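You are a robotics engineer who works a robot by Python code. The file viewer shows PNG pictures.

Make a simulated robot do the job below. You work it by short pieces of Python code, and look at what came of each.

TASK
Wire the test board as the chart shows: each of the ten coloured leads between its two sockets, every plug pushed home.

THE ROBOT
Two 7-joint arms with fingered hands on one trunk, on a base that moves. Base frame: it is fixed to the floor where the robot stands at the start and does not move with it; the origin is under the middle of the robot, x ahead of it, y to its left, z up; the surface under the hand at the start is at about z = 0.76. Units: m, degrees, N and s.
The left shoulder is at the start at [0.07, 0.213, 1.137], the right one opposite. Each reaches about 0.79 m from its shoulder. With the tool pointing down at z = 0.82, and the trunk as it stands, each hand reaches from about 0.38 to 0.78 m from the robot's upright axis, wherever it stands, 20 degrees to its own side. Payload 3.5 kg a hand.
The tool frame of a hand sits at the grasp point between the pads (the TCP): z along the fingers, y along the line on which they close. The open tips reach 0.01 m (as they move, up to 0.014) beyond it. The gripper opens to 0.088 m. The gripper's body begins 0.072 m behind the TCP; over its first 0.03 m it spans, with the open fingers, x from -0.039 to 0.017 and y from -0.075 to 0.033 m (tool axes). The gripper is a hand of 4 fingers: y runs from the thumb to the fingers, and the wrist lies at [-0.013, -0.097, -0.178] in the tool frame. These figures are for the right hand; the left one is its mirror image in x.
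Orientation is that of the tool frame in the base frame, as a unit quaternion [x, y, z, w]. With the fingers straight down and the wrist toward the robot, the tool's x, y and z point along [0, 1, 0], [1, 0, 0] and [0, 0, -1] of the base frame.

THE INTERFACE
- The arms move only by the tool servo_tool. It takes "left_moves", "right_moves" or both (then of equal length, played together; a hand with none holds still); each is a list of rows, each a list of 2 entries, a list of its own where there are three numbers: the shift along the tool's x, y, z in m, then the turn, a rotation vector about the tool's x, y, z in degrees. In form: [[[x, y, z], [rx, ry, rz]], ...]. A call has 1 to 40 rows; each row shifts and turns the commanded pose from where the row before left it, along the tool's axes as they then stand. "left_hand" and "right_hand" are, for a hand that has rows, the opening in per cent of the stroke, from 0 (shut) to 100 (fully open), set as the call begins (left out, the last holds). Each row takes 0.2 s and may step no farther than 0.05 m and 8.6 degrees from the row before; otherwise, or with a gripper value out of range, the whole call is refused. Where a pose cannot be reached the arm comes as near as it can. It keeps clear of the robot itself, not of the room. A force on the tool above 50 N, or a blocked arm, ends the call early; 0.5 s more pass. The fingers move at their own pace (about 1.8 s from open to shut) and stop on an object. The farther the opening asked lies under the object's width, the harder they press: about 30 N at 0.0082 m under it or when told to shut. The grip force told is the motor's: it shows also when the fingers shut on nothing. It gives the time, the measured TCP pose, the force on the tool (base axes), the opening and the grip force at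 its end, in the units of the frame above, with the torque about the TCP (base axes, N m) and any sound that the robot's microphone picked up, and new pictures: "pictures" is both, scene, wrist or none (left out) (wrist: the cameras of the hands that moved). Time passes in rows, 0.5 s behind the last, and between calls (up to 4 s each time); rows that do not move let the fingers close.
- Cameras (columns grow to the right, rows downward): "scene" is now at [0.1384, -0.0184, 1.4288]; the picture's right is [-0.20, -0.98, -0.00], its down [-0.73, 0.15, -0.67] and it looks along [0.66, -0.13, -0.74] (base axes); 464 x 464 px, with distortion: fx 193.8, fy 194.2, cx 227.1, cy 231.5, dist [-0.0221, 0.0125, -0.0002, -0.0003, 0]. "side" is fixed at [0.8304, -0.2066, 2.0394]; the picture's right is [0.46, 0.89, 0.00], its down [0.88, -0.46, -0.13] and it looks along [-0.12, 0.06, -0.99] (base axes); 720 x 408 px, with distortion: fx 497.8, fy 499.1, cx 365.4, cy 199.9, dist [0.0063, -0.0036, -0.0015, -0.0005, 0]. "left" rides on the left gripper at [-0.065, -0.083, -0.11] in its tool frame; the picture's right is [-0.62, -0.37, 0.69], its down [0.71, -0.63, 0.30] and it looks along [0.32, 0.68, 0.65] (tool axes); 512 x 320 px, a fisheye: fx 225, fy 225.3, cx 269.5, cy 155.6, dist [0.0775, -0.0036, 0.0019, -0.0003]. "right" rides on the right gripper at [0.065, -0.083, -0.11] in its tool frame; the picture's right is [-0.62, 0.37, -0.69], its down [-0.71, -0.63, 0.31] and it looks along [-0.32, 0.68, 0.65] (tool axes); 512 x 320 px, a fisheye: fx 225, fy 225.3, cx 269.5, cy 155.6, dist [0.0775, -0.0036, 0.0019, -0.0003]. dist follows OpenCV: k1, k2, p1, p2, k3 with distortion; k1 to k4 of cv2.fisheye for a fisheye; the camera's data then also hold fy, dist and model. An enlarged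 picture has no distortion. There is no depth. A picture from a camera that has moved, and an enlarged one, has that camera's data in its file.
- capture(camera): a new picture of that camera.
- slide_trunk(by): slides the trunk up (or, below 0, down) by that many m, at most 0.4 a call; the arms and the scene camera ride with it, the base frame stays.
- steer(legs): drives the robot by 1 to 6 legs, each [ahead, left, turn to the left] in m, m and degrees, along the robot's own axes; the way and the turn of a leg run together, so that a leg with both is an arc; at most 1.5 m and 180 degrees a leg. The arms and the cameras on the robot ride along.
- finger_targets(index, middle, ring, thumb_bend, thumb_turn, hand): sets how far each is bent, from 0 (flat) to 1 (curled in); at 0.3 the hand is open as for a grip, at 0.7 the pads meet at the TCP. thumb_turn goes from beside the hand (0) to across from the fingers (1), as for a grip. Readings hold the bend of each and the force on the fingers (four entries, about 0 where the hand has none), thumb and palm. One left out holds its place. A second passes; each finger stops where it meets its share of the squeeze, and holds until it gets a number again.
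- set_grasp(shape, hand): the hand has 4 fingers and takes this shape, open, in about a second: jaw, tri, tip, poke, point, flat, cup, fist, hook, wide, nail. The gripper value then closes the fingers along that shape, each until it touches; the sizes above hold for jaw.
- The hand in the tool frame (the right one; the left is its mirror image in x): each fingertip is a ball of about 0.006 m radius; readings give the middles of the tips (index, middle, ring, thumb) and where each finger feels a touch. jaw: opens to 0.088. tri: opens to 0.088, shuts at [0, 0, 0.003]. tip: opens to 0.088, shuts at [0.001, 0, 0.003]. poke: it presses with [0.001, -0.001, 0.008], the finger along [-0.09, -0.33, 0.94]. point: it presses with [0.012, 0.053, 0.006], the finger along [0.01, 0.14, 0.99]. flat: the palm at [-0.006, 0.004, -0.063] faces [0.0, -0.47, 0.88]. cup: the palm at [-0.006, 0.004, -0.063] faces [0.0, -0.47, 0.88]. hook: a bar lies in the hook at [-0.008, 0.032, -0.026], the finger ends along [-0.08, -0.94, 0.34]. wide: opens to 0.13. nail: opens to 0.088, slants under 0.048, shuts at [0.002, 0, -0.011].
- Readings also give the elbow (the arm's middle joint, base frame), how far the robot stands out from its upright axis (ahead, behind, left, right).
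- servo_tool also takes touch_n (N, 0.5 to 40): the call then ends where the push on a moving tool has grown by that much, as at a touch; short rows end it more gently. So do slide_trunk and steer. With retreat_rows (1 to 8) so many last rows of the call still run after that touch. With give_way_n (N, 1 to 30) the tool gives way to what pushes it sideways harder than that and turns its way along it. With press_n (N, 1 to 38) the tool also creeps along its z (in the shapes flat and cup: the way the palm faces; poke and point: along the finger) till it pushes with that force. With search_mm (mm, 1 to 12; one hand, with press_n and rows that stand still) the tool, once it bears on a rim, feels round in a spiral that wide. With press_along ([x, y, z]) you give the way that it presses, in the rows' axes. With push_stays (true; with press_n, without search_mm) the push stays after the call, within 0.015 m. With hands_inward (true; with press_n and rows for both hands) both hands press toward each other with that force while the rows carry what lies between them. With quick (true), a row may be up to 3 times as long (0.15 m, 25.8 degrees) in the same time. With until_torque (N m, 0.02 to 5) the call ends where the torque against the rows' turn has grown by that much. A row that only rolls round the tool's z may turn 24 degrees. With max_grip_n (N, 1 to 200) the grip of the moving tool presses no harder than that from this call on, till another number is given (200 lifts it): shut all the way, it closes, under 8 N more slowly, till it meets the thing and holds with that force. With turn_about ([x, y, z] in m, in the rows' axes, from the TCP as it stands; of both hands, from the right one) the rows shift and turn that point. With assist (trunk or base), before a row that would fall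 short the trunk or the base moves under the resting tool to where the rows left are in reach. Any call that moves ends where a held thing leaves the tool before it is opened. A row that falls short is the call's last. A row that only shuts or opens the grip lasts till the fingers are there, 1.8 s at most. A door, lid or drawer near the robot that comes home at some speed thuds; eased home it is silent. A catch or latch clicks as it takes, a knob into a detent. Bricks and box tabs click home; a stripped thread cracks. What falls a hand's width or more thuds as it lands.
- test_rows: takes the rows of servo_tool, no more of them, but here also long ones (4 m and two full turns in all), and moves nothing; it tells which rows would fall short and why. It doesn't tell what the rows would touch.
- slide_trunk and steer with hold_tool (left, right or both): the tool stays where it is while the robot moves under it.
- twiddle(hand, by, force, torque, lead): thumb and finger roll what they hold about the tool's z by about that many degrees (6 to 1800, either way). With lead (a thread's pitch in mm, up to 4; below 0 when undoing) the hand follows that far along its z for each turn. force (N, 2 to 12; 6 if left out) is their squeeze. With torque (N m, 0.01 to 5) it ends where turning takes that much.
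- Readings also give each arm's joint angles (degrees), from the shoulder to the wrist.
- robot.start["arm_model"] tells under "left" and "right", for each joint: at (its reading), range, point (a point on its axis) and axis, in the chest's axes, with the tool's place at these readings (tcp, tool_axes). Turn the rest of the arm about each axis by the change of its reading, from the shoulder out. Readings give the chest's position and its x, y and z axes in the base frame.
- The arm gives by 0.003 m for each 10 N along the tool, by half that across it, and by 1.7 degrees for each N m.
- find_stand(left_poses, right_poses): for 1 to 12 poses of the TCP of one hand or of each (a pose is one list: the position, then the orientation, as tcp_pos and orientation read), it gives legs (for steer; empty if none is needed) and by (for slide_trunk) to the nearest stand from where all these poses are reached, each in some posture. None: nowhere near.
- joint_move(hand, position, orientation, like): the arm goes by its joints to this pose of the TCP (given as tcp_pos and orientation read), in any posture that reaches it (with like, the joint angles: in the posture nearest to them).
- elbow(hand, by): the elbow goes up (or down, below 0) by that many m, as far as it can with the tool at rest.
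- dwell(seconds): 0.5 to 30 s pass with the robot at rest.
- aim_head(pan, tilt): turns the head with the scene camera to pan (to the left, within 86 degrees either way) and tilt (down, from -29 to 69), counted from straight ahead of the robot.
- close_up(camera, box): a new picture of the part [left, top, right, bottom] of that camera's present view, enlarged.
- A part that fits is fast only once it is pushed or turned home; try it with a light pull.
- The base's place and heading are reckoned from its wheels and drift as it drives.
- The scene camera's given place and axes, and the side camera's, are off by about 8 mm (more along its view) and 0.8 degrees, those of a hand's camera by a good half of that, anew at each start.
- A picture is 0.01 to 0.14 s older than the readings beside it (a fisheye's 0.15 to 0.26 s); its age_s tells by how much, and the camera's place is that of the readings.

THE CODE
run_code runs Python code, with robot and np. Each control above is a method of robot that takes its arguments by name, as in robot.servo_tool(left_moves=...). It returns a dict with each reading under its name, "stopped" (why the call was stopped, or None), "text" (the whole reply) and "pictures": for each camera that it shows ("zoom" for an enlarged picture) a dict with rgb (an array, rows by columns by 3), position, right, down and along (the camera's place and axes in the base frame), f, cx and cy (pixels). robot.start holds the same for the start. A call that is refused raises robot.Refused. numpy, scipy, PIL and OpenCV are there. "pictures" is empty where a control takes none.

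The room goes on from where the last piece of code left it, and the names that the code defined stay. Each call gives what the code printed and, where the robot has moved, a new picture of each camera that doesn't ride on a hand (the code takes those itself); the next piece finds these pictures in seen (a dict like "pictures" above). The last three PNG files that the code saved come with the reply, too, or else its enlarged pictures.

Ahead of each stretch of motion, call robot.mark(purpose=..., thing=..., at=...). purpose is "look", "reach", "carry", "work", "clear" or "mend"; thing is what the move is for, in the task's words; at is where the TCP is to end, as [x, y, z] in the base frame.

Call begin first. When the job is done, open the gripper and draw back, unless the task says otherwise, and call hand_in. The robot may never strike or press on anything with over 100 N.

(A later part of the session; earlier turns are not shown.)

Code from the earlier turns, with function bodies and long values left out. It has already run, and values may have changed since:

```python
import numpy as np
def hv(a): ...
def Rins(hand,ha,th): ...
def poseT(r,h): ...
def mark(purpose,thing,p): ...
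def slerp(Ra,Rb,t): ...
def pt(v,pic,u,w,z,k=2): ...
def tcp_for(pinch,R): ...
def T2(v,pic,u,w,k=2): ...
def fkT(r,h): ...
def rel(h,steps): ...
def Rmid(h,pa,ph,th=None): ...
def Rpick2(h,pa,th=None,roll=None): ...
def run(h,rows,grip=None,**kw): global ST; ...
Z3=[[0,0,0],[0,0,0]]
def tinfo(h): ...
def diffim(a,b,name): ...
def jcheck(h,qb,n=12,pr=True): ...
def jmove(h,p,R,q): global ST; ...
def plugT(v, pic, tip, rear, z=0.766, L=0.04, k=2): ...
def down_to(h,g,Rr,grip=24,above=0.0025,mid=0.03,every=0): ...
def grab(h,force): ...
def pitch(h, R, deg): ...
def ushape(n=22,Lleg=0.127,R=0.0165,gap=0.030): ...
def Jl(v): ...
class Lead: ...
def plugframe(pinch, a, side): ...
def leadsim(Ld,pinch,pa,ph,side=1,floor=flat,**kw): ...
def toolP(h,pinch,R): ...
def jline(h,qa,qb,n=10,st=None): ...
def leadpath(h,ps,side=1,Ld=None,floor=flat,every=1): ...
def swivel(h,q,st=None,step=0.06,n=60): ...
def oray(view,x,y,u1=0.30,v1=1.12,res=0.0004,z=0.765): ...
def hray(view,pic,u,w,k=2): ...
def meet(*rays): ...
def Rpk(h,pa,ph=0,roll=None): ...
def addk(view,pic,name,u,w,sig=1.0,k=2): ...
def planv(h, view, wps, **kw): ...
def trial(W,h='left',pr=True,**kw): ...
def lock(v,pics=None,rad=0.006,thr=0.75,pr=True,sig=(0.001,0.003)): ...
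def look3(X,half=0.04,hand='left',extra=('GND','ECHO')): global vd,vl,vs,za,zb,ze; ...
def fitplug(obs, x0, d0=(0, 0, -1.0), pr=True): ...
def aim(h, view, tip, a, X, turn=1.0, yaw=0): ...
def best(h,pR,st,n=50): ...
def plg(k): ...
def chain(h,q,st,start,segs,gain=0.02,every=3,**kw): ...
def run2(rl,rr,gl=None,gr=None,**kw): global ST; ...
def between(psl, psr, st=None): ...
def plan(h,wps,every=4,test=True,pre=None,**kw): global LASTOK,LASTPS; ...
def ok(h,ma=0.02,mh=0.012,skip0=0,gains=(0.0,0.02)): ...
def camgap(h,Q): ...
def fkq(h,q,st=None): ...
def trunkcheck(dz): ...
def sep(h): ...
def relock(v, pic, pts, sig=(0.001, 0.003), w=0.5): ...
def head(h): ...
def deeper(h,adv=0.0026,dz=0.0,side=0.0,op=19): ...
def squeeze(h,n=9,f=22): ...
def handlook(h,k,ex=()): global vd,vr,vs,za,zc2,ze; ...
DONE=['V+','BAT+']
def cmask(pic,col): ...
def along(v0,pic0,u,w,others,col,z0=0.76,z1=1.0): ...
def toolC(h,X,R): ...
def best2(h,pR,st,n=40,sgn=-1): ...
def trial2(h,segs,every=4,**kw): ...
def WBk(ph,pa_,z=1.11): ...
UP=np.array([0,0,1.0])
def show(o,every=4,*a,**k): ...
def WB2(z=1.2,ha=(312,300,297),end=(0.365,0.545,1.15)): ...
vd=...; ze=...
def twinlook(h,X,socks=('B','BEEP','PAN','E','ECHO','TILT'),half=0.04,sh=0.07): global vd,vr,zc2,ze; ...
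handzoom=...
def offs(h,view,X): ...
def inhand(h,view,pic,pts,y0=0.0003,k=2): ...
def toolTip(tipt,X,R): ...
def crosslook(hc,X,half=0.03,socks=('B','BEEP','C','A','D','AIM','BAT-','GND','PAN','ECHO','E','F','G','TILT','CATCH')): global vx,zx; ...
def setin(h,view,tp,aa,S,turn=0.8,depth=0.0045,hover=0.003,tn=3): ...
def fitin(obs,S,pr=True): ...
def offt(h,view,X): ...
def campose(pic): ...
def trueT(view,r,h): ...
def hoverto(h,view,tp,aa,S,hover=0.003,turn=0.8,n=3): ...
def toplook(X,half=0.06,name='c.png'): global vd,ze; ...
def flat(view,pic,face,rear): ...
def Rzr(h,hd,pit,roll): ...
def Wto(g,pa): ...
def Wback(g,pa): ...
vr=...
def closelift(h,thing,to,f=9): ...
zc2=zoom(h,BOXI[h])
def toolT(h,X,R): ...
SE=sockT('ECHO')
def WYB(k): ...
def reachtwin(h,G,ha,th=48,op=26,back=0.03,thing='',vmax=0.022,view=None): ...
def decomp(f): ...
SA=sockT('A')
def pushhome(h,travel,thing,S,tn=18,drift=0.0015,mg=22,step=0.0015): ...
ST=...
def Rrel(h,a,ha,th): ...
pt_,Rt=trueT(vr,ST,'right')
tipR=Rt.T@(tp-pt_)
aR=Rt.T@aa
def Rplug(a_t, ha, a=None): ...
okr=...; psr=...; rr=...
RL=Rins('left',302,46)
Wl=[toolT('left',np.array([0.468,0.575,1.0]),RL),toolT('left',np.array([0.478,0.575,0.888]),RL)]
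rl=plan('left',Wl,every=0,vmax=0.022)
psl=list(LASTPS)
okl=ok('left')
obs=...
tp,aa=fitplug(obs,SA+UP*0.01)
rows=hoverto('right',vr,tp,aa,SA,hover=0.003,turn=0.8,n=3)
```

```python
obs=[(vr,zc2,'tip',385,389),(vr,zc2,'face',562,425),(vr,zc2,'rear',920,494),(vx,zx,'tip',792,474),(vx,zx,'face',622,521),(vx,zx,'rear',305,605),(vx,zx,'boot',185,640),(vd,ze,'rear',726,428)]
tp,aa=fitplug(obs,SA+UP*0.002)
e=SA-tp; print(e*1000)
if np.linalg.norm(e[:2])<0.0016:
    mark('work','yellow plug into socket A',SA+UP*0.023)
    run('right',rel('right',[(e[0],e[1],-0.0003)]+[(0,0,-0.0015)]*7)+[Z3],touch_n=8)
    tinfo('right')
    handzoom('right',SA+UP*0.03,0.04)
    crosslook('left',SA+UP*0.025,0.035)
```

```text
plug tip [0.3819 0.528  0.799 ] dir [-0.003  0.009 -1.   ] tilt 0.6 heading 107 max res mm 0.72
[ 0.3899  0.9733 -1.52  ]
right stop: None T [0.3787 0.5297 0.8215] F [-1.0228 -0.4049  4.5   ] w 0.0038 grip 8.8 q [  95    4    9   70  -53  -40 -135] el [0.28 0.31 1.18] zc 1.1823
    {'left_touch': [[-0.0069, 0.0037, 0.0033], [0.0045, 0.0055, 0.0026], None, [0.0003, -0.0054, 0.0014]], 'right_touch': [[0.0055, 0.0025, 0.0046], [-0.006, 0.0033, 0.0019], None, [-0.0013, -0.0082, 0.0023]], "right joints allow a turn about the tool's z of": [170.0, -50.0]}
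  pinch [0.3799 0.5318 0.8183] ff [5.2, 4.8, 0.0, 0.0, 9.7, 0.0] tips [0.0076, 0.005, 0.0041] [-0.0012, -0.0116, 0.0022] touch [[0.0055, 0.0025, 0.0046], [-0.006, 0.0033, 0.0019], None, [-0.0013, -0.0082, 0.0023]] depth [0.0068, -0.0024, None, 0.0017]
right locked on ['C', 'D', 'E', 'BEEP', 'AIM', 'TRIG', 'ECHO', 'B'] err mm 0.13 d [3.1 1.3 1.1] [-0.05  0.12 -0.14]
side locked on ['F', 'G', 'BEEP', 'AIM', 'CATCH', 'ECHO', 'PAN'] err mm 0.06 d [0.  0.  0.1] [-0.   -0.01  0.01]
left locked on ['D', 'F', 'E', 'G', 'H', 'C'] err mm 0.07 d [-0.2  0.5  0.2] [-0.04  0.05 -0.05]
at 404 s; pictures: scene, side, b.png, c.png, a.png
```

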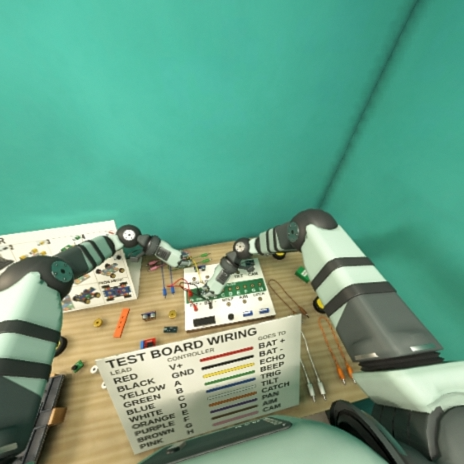

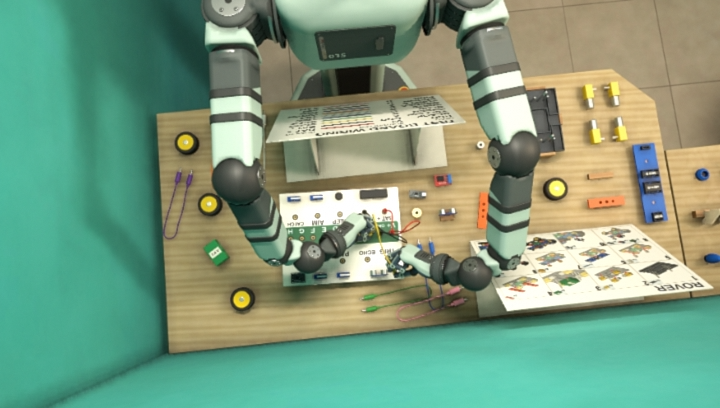

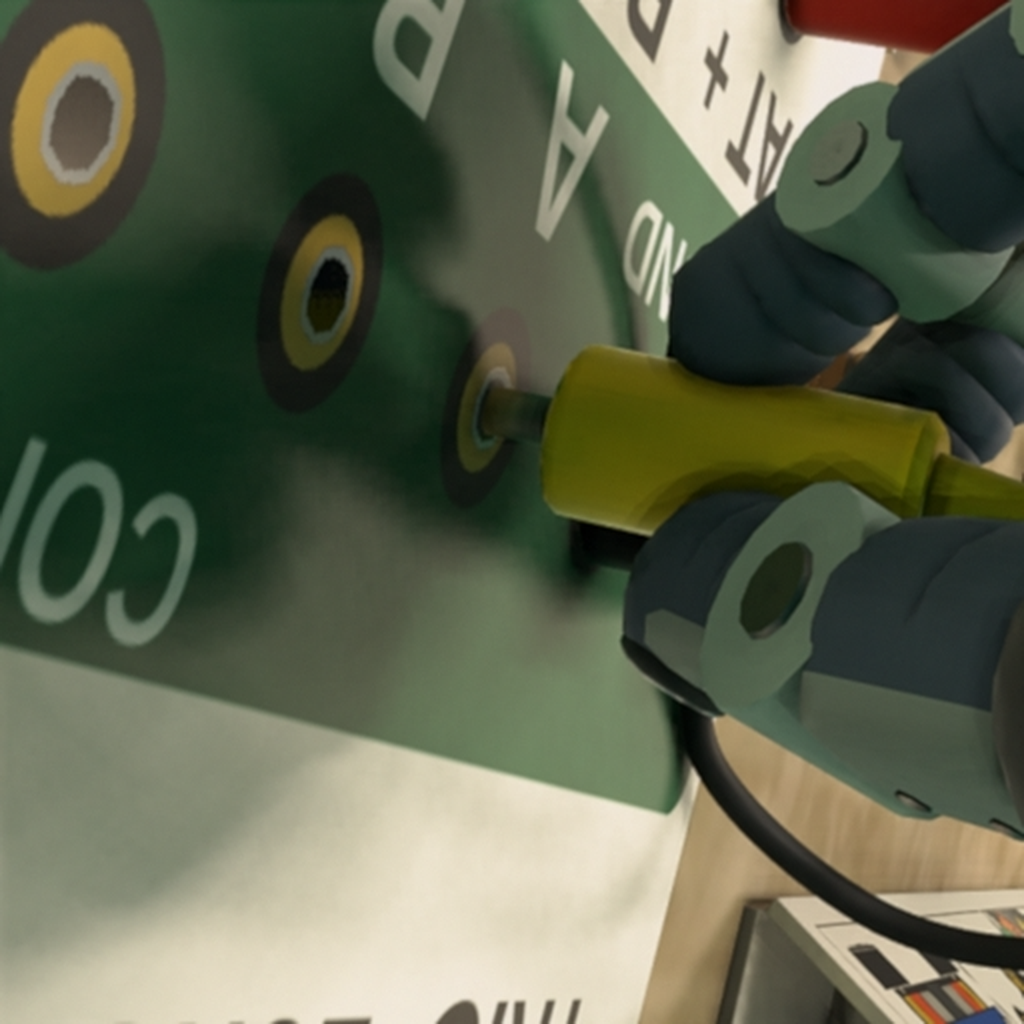

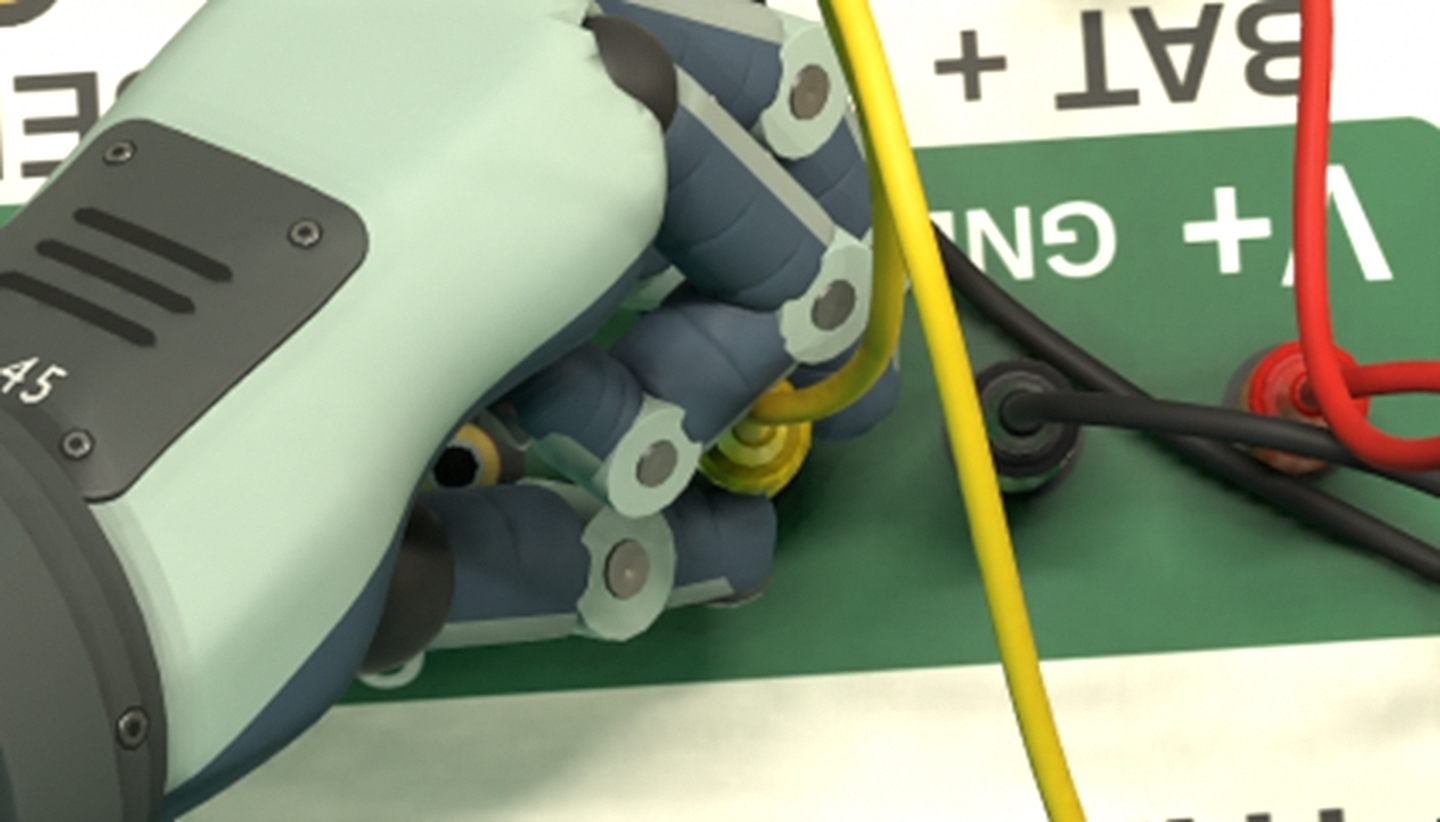

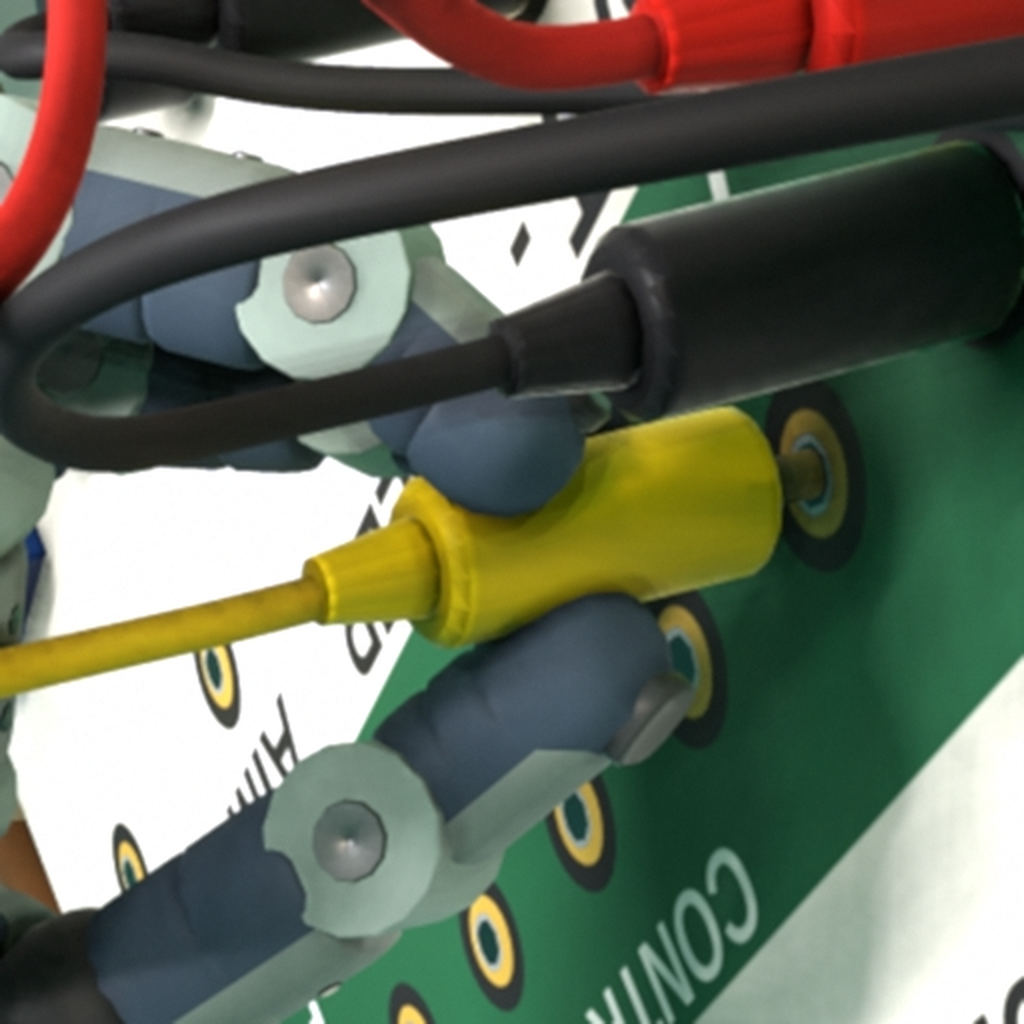

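```python
pushhome('right',0.012,'yellow plug in socket A',SA,tn=13,drift=0.002,mg=15)
handzoom('right',SA+UP*0.02,0.04)
crosslook('left',SA+UP*0.02,0.035)
```

```text
right stop: None T [0.3776 0.5269 0.8123] F [-0.6121  0.1878 11.3   ] w 0.0025 grip 14.9 q [  93    4    9   68  -53  -40 -135] el [0.28 0.3  1.17] zc 1.182
    {'left_touch': [[-0.0067, 0.0036, 0.0046], [0.0035, 0.0049, 0.0016], None, [-0.0005, -0.0051, 0.0017]], 'right_touch': [[0.0061, 0.0016, 0.0046], [-0.0059, 0.0034, 0.0023], None, [-0.0036, -0.0072, 0.0021]], "right joints allow a turn about the tool's z of": [210.0, -50.0], 'heard': 'snap'}
HEARD snap
  pinch [0.3788 0.5291 0.8091] ff [8.6, 8.9, 0.0, 0.0, 16.4, 0.0] tips [0.0078, 0.0032, 0.0028] [-0.0025, -0.0124, 0.0021] touch [[0.0061, 0.0016, 0.0046], [-0.0059, 0.0034, 0.0023], None, [-0.0036, -0.0072, 0.0021]] depth [0.0072, -0.0021, None, 0.0]
right locked on ['B', 'C', 'D', 'E', 'BEEP', 'AIM', 'TRIG', 'ECHO'] err mm 0.12 d [2.  1.1 0.3] [-0.    0.1  -0.13]
side locked on ['F', 'G', 'BEEP', 'AIM', 'CATCH', 'ECHO', 'PAN'] err mm 0.06 d [0.  0.  0.1] [-0.   -0.01  0.01]
left locked on ['D', 'E', 'AIM', 'F', 'G', 'H'] err mm 0.04 d [ 1.2 -2.1  0.1] [-0.11 -0.08 -0.05]
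at 406 s; pictures: scene, side, b.png, c.png, a.png
```

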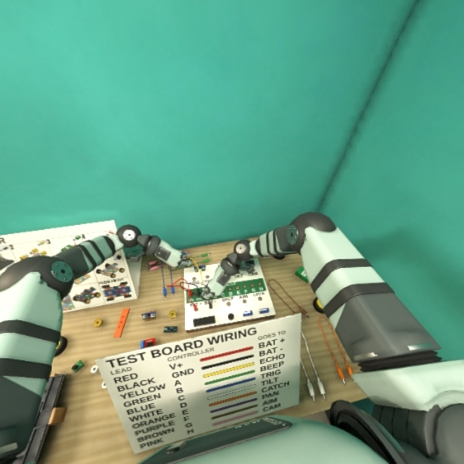

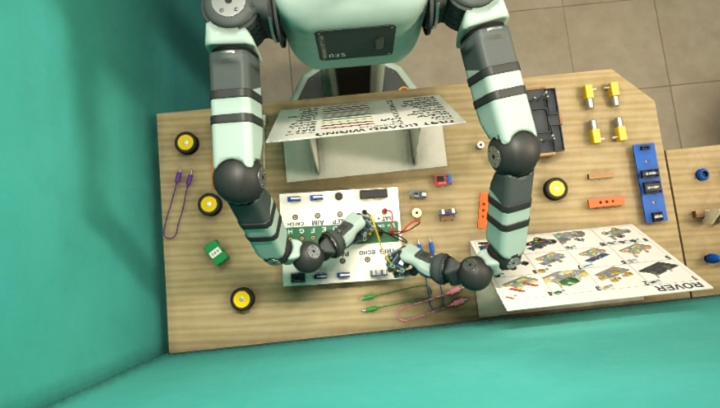

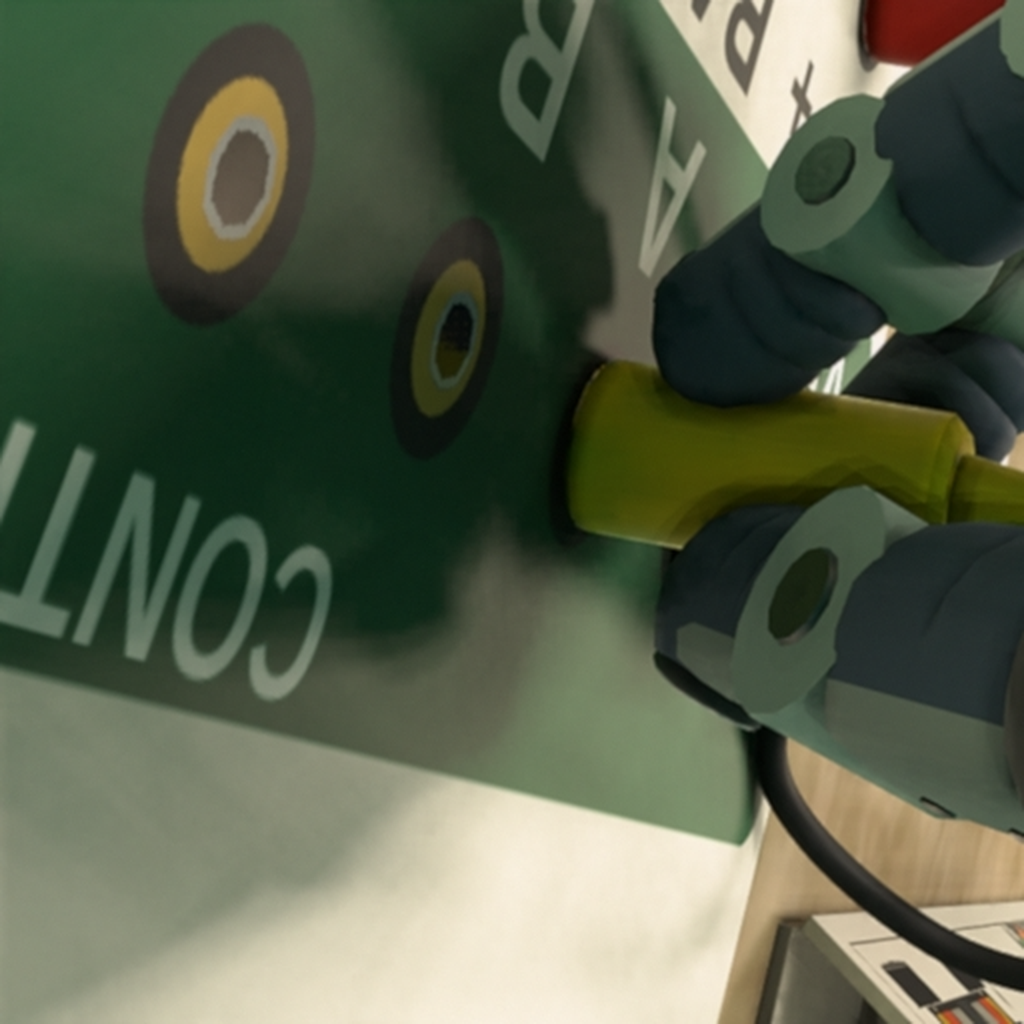

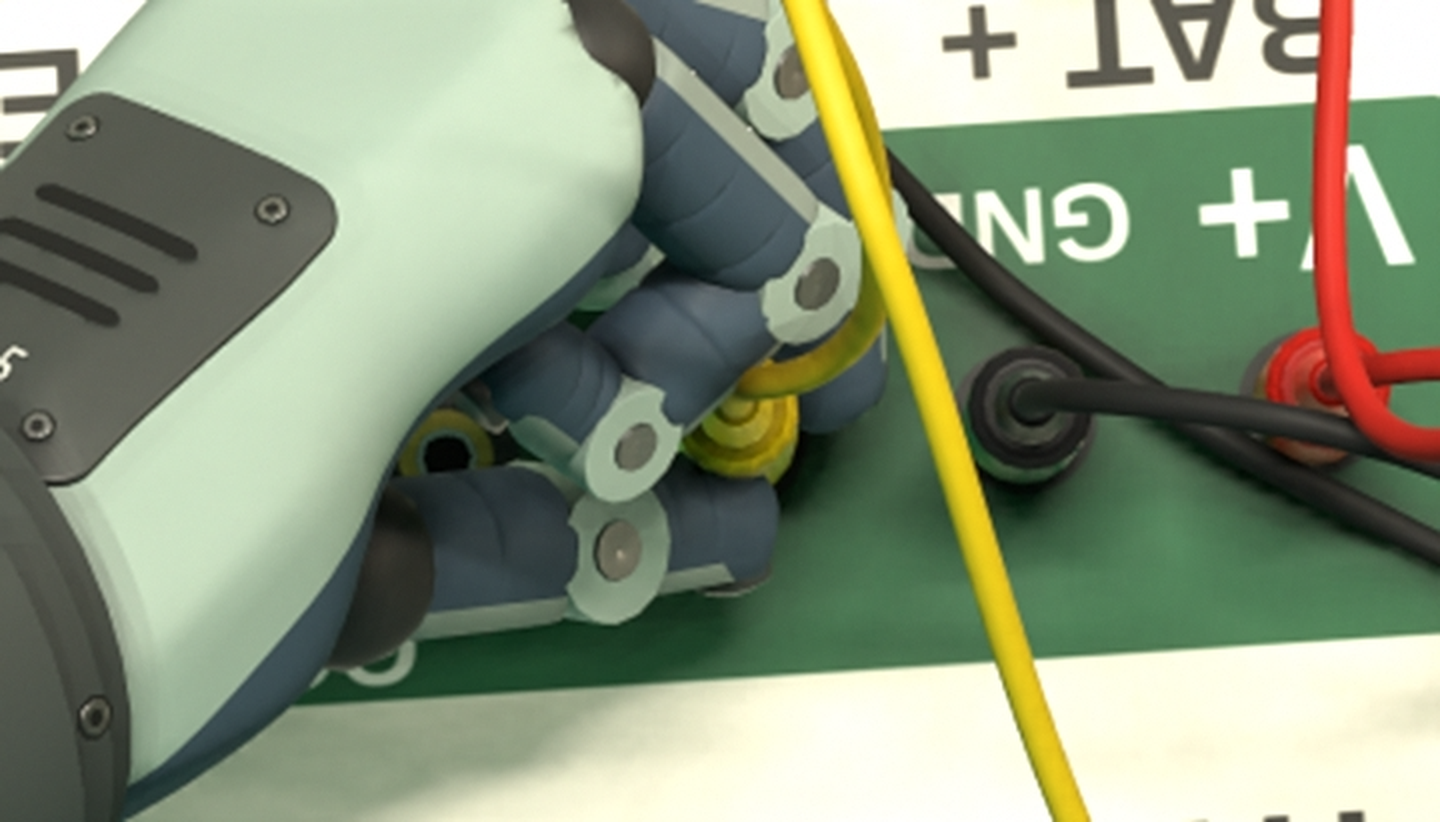

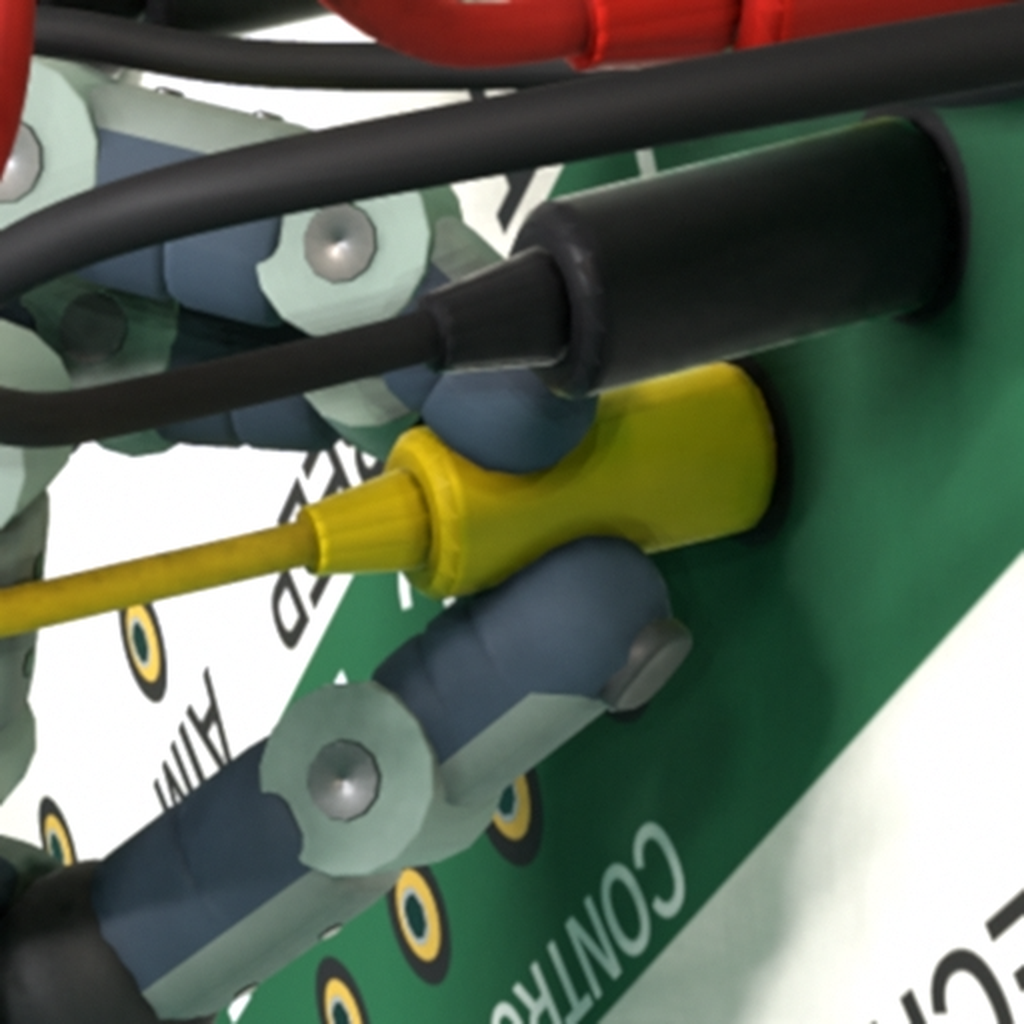

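```python
DONE.append('A')
handzoom('left',(0.478,0.575,0.885),0.04)
crosslook('right',(0.478,0.575,0.875),0.035)
```

```text
left locked on ['D', 'AIM', 'PAN', 'E', 'F', 'G', 'H', 'ECHO', 'TILT', 'CAM'] err mm 0.06 d [ 1.  -2.7 -0.3] [-0.14 -0.06 -0.09]
side locked on ['F', 'G', 'BEEP', 'AIM', 'CATCH', 'ECHO', 'PAN'] err mm 0.06 d [0.  0.  0.1] [-0.   -0.01  0.01]
right locked on ['BEEP', 'C', 'D'] err mm 0.06 d [1.7 0.8 0.5] [ 0.01 -0.08 -0.26]
at 406 s; pictures: b.png, c.png, a.png
```

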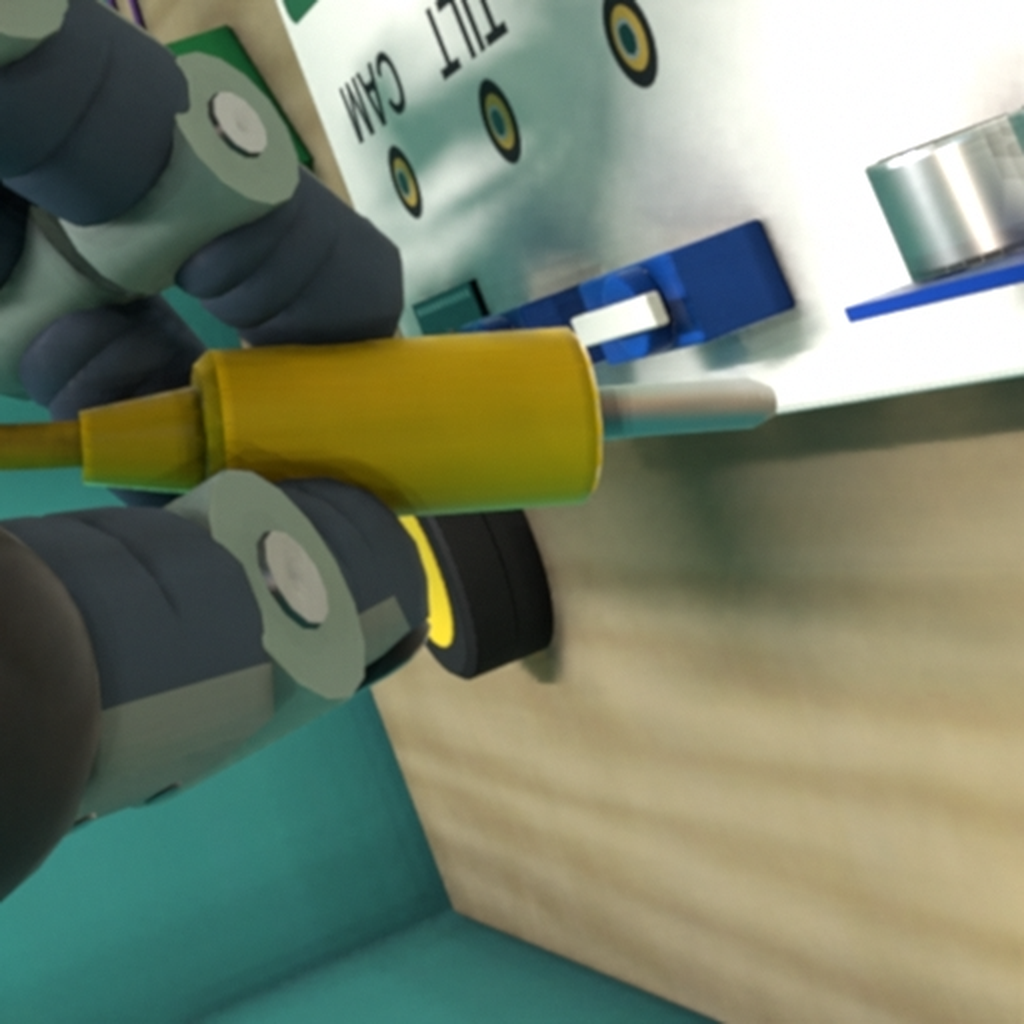

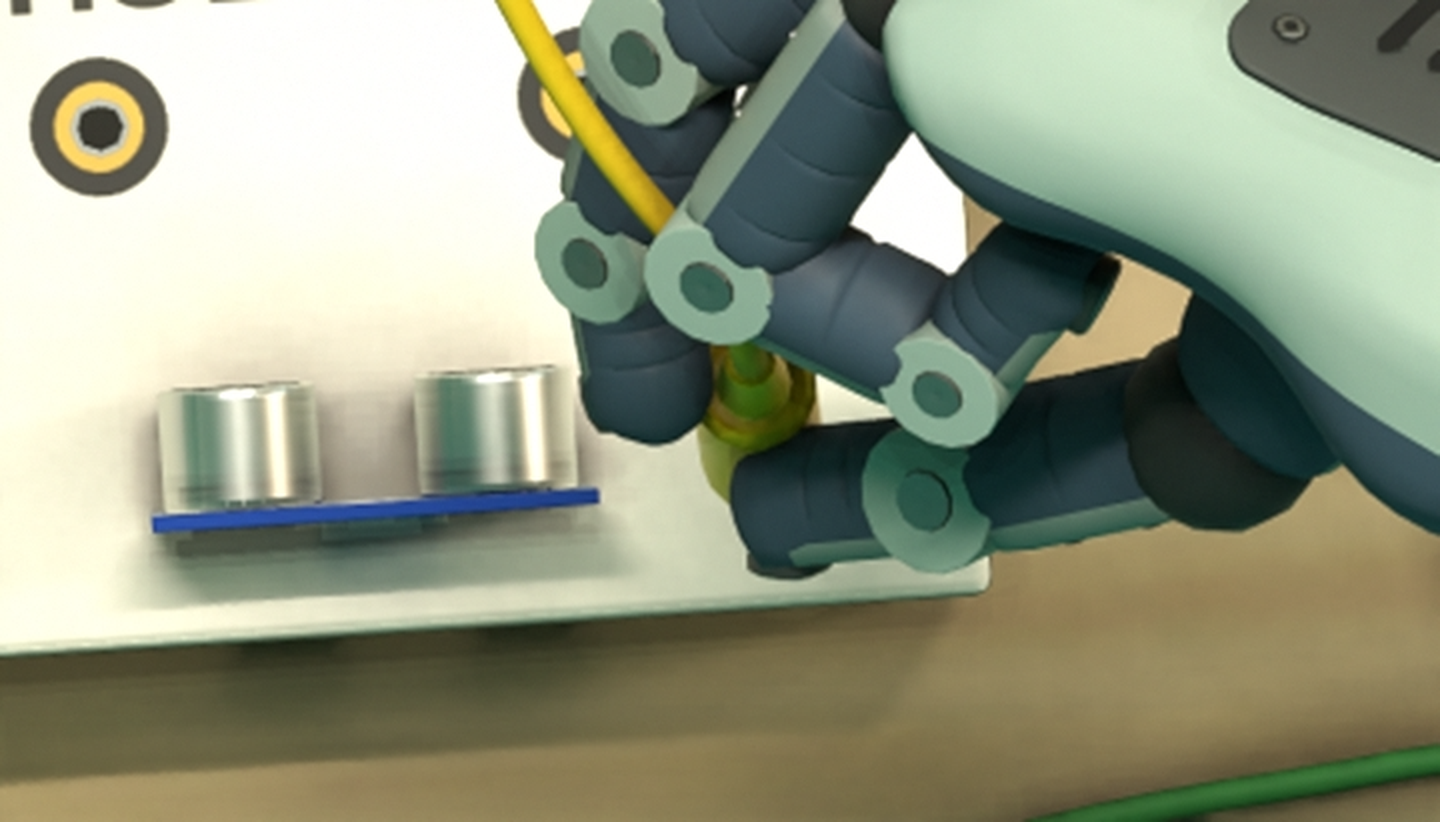

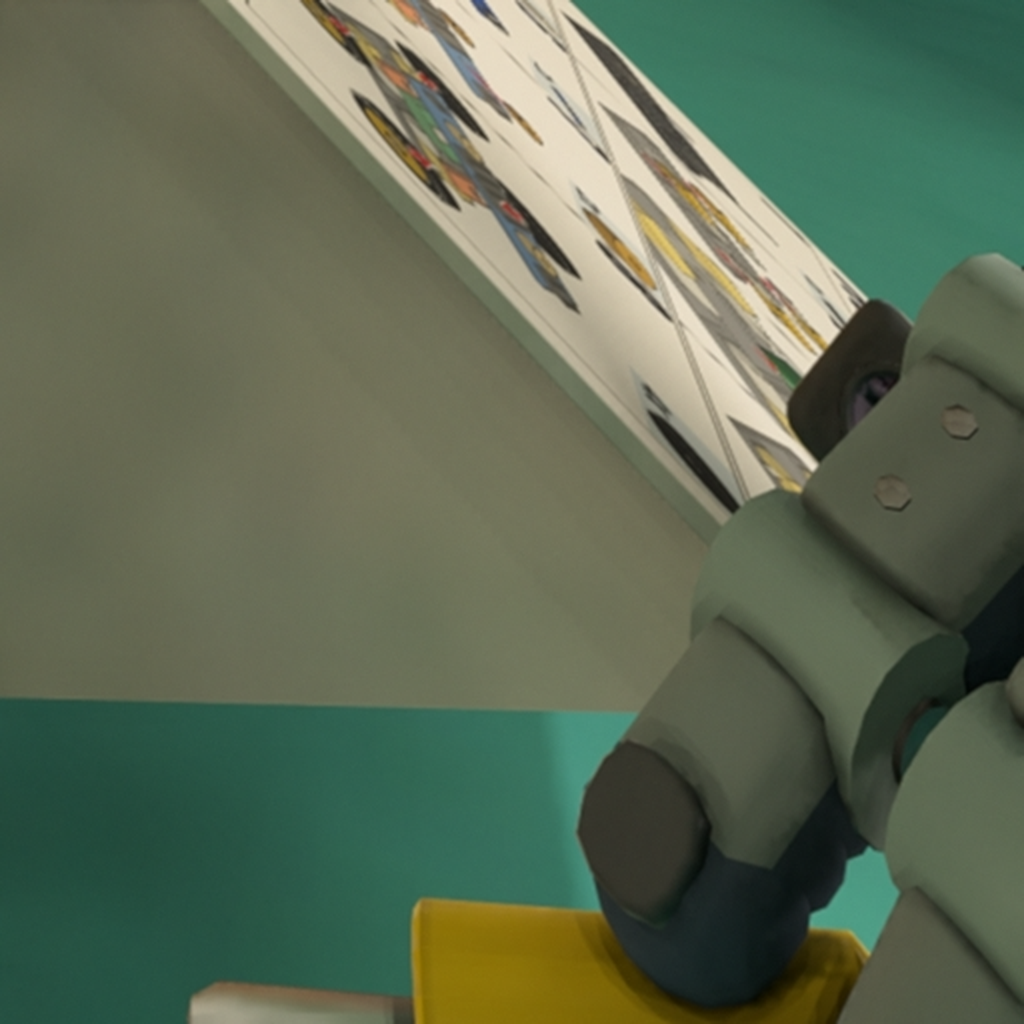

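```python
obs=[(vr,zc2,'tip',775,402),(vr,zc2,'face',580,414),(vr,zc2,'rear',212,430),(vr,zc2,'boot',84,447),(vd,ze,'rear',762,392),(vx,zx,'tip',192,1015)]
tp,aa=fitplug(obs,np.array([0.478,0.575,0.857]))
pt_,Rt=trueT(vr,ST,'left')
tipL=Rt.T@(tp-pt_); aL=Rt.T@aa
print('in tool',tipL,aL,'th',np.degrees(np.arccos(aL[2])))
p0,R0=poseT(ST,'right'); b=-hv(68)
Wr=[(p0+b*0.006+UP*0.012,R0),(p0+b*0.03+UP*0.04,R0),(np.array([0.385,0.425,0.875]),Rins('right',62,42))]
rr=plan('right',Wr,every=0,vmax=0.014); psr=list(LASTPS); okr=ok('right',mh=0.0,skip0=2)
for ha in (295,302):
    RL=Rplug(aL,ha)
    Wl=[toolTip(tipL,np.array([0.456,0.538,0.85]),slerp(Rt,RL,0.7)),toolTip(tipL,SE+UP*0.03,RL),toolTip(tipL,SE+UP*0.010,RL)]
    rl=planv('left',vr,Wl,every=0,vmax=0.009); psl=list(LASTPS); okl=ok('left',mh=0.003)
print(okr,okl,len(rl),len(rr)); between([poseT(ST,'left')]*3+psl,psr)
```

```text
plug tip [0.4864 0.5799 0.8561] dir [ 0.288  0.056 -0.956] tilt 17.1 heading 11 max res mm 0.50
in tool [-0.0217 -0.01    0.0234] [-0.6175 -0.2715  0.7382] th 42.41925044558549
gain 0.0 arm 0.081 chart @0 hand 0.002 plugs @0 maxerr 0.000 end q [ 106   14   -1   80  -60  -43 -143]
gain 0.02 arm 0.082 chart @0 hand 0.002 plugs @0 maxerr 0.000 end q [ 106   18    5   82  -50  -46 -149]
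12 rows: every row is in reach
gain 0.0 arm 0.039 rover @0 hand 0.015 partsF @13 maxerr 0.000 end q [  81    9   25   46  -58  -46 -113]
gain 0.02 arm 0.039 rover @0 hand 0.015 partsF @13 maxerr 0.000 end q [  83   14   36   55  -38  -51 -129]
14 rows: every row is in reach
gain 0.0 arm 0.040 rover @0 hand 0.015 partsF @13 maxerr 0.000 end q [  87    9   17   58  -57  -32 -114]
gain 0.02 arm 0.040 rover @0 hand 0.015 partsF @13 maxerr 0.000 end q [  87   16   33   64  -38  -39 -129]
14 rows: every row is in reach
True True 14 12
arms apart 0.065 @16
at 406 s; pictures: scene, side
```

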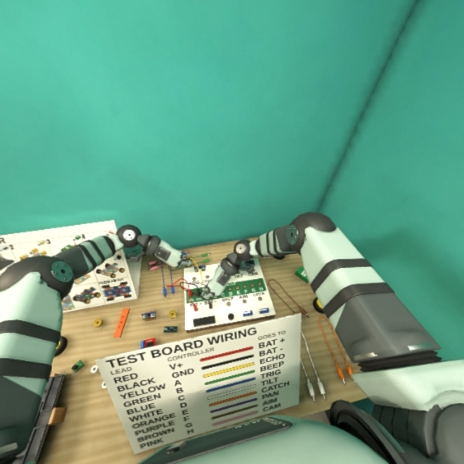

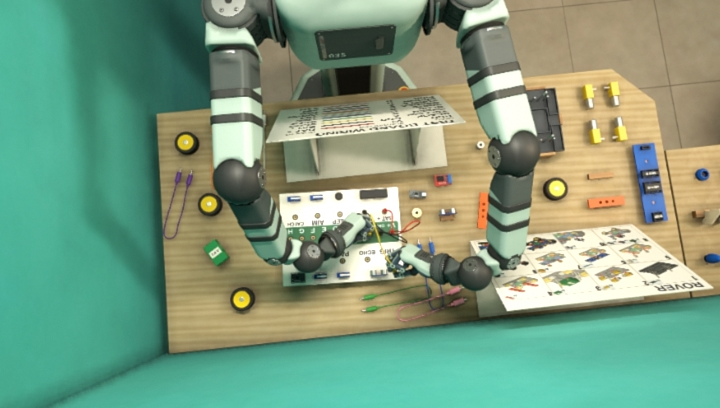

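```python
RL=Rplug(aL,298)
Wl=[toolTip(tipL,np.array([0.456,0.538,0.85]),slerp(Rt,RL,0.7)),toolTip(tipL,SE+UP*0.03,RL),toolTip(tipL,SE+UP*0.010,RL)]
rl=planv('left',vr,Wl,every=0,vmax=0.009); psl=list(LASTPS); okl=ok('left',mh=0.003)
if okl:
    mark('clear','yellow plug in socket A',psr[-1][0])
    run('right',[Z3]*2+rr[:3],grip=28)
    if not ST['stopped']:
        mark('carry','yellow lead, plug to socket ECHO',psl[-1][0])
        run2(rl+[Z3]*2,rr[3:])
    tinfo('left')
    handzoom('left',SE+UP*0.03,0.04)
    crosslook('right',SE+UP*0.025,0.035)
```

```text
gain 0.0 arm 0.039 rover @0 hand 0.015 partsF @13 maxerr 0.000 end q [  84    9   21   51  -58  -39 -113]
gain 0.02 arm 0.039 rover @0 hand 0.015 partsF @13 maxerr 0.000 end q [  85   15   35   59  -39  -45 -129]
14 rows: every row is in reach
right stop: None T [0.371  0.5127 0.831 ] F [-0.7613  0.0212  0.5   ] w 0.026 grip 0.2 q [  98    5    6   75  -54  -39 -137] el [0.28 0.3  1.19] zc 1.1798
    {'left_touch': [[-0.0071, 0.004, 0.0043], [0.0038, 0.005, 0.0026], None, [-0.0002, -0.0056, 0.0019]], "right joints allow a turn about the tool's z of": [170.0, -50.0]}
left stop: None T [0.4445 0.5181 0.8416] F [-0.2266 -1.0577  0.    ] w 0.0039 grip 6.9 q [  85    8   19   53  -58  -37 -114] el [0.27 0.78 1.13] zc 1.1818
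    {'left_mean force': [-0.25, -0.35, 0.18], 'left_touch': [[-0.0073, 0.004, 0.0036], [0.0041, 0.0048, 0.002], None, [-0.0007, -0.0066, 0.0024]], 'right_mean force': [-0.3, -0.47, 0.26], "left joints allow a turn about the tool's z of": [70.0, -190.0], "right joints allow a turn about the tool's z of": [170.0, -40.0]}
right stop: None T [0.384  0.4256 0.8712] F [ 0.3681 -0.9298 -0.7   ] w 0.0262 grip 0.1 q [ 106   13   -3   80  -61  -42 -144] el [0.26 0.25 1.24] zc 1.1818
    {'left_mean force': [-0.25, -0.35, 0.18], 'left_touch': [[-0.0073, 0.004, 0.0036], [0.0041, 0.0048, 0.002], None, [-0.0007, -0.0066, 0.0024]], 'right_mean force': [-0.3, -0.47, 0.26], "left joints allow a turn about the tool's z of": [70.0, -190.0], "right joints allow a turn about the tool's z of": [170.0, -40.0]}
  pinch [0.446  0.5159 0.8386] ff [4.5, 3.2, 0.0, 0.1, 7.0, 0.1] tips [-0.0082, 0.008, 0.0036] [0.0019, -0.0092, 0.0014] touch [[-0.0073, 0.004, 0.0036], [0.0041, 0.0048, 0.002], None, [-0.0007, -0.0066, 0.0024]] depth [0.0061, -0.0024, None, 0.004]
left locked on ['PAN', 'E', 'F', 'G', 'TILT', 'CAM', 'ECHO'] err mm 0.05 d [-0.6 -1.4 -0.5] [-0.15  0.1  -0.12]
side locked on ['B', 'C', 'D', 'BEEP', 'AIM', 'CATCH', 'PAN', 'TILT', 'CAM'] err mm 0.10 d [0.  0.  0.1] [ 0.   -0.01  0.03]
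right locked on ['BEEP', 'D', 'B', 'C', 'E', 'AIM', 'TRIG', 'ECHO'] err mm 0.06 d [2.  1.1 1.8] [-0.03  0.11 -0.05]
at 413 s; pictures: scene, side, b.png, c.png, a.png
```

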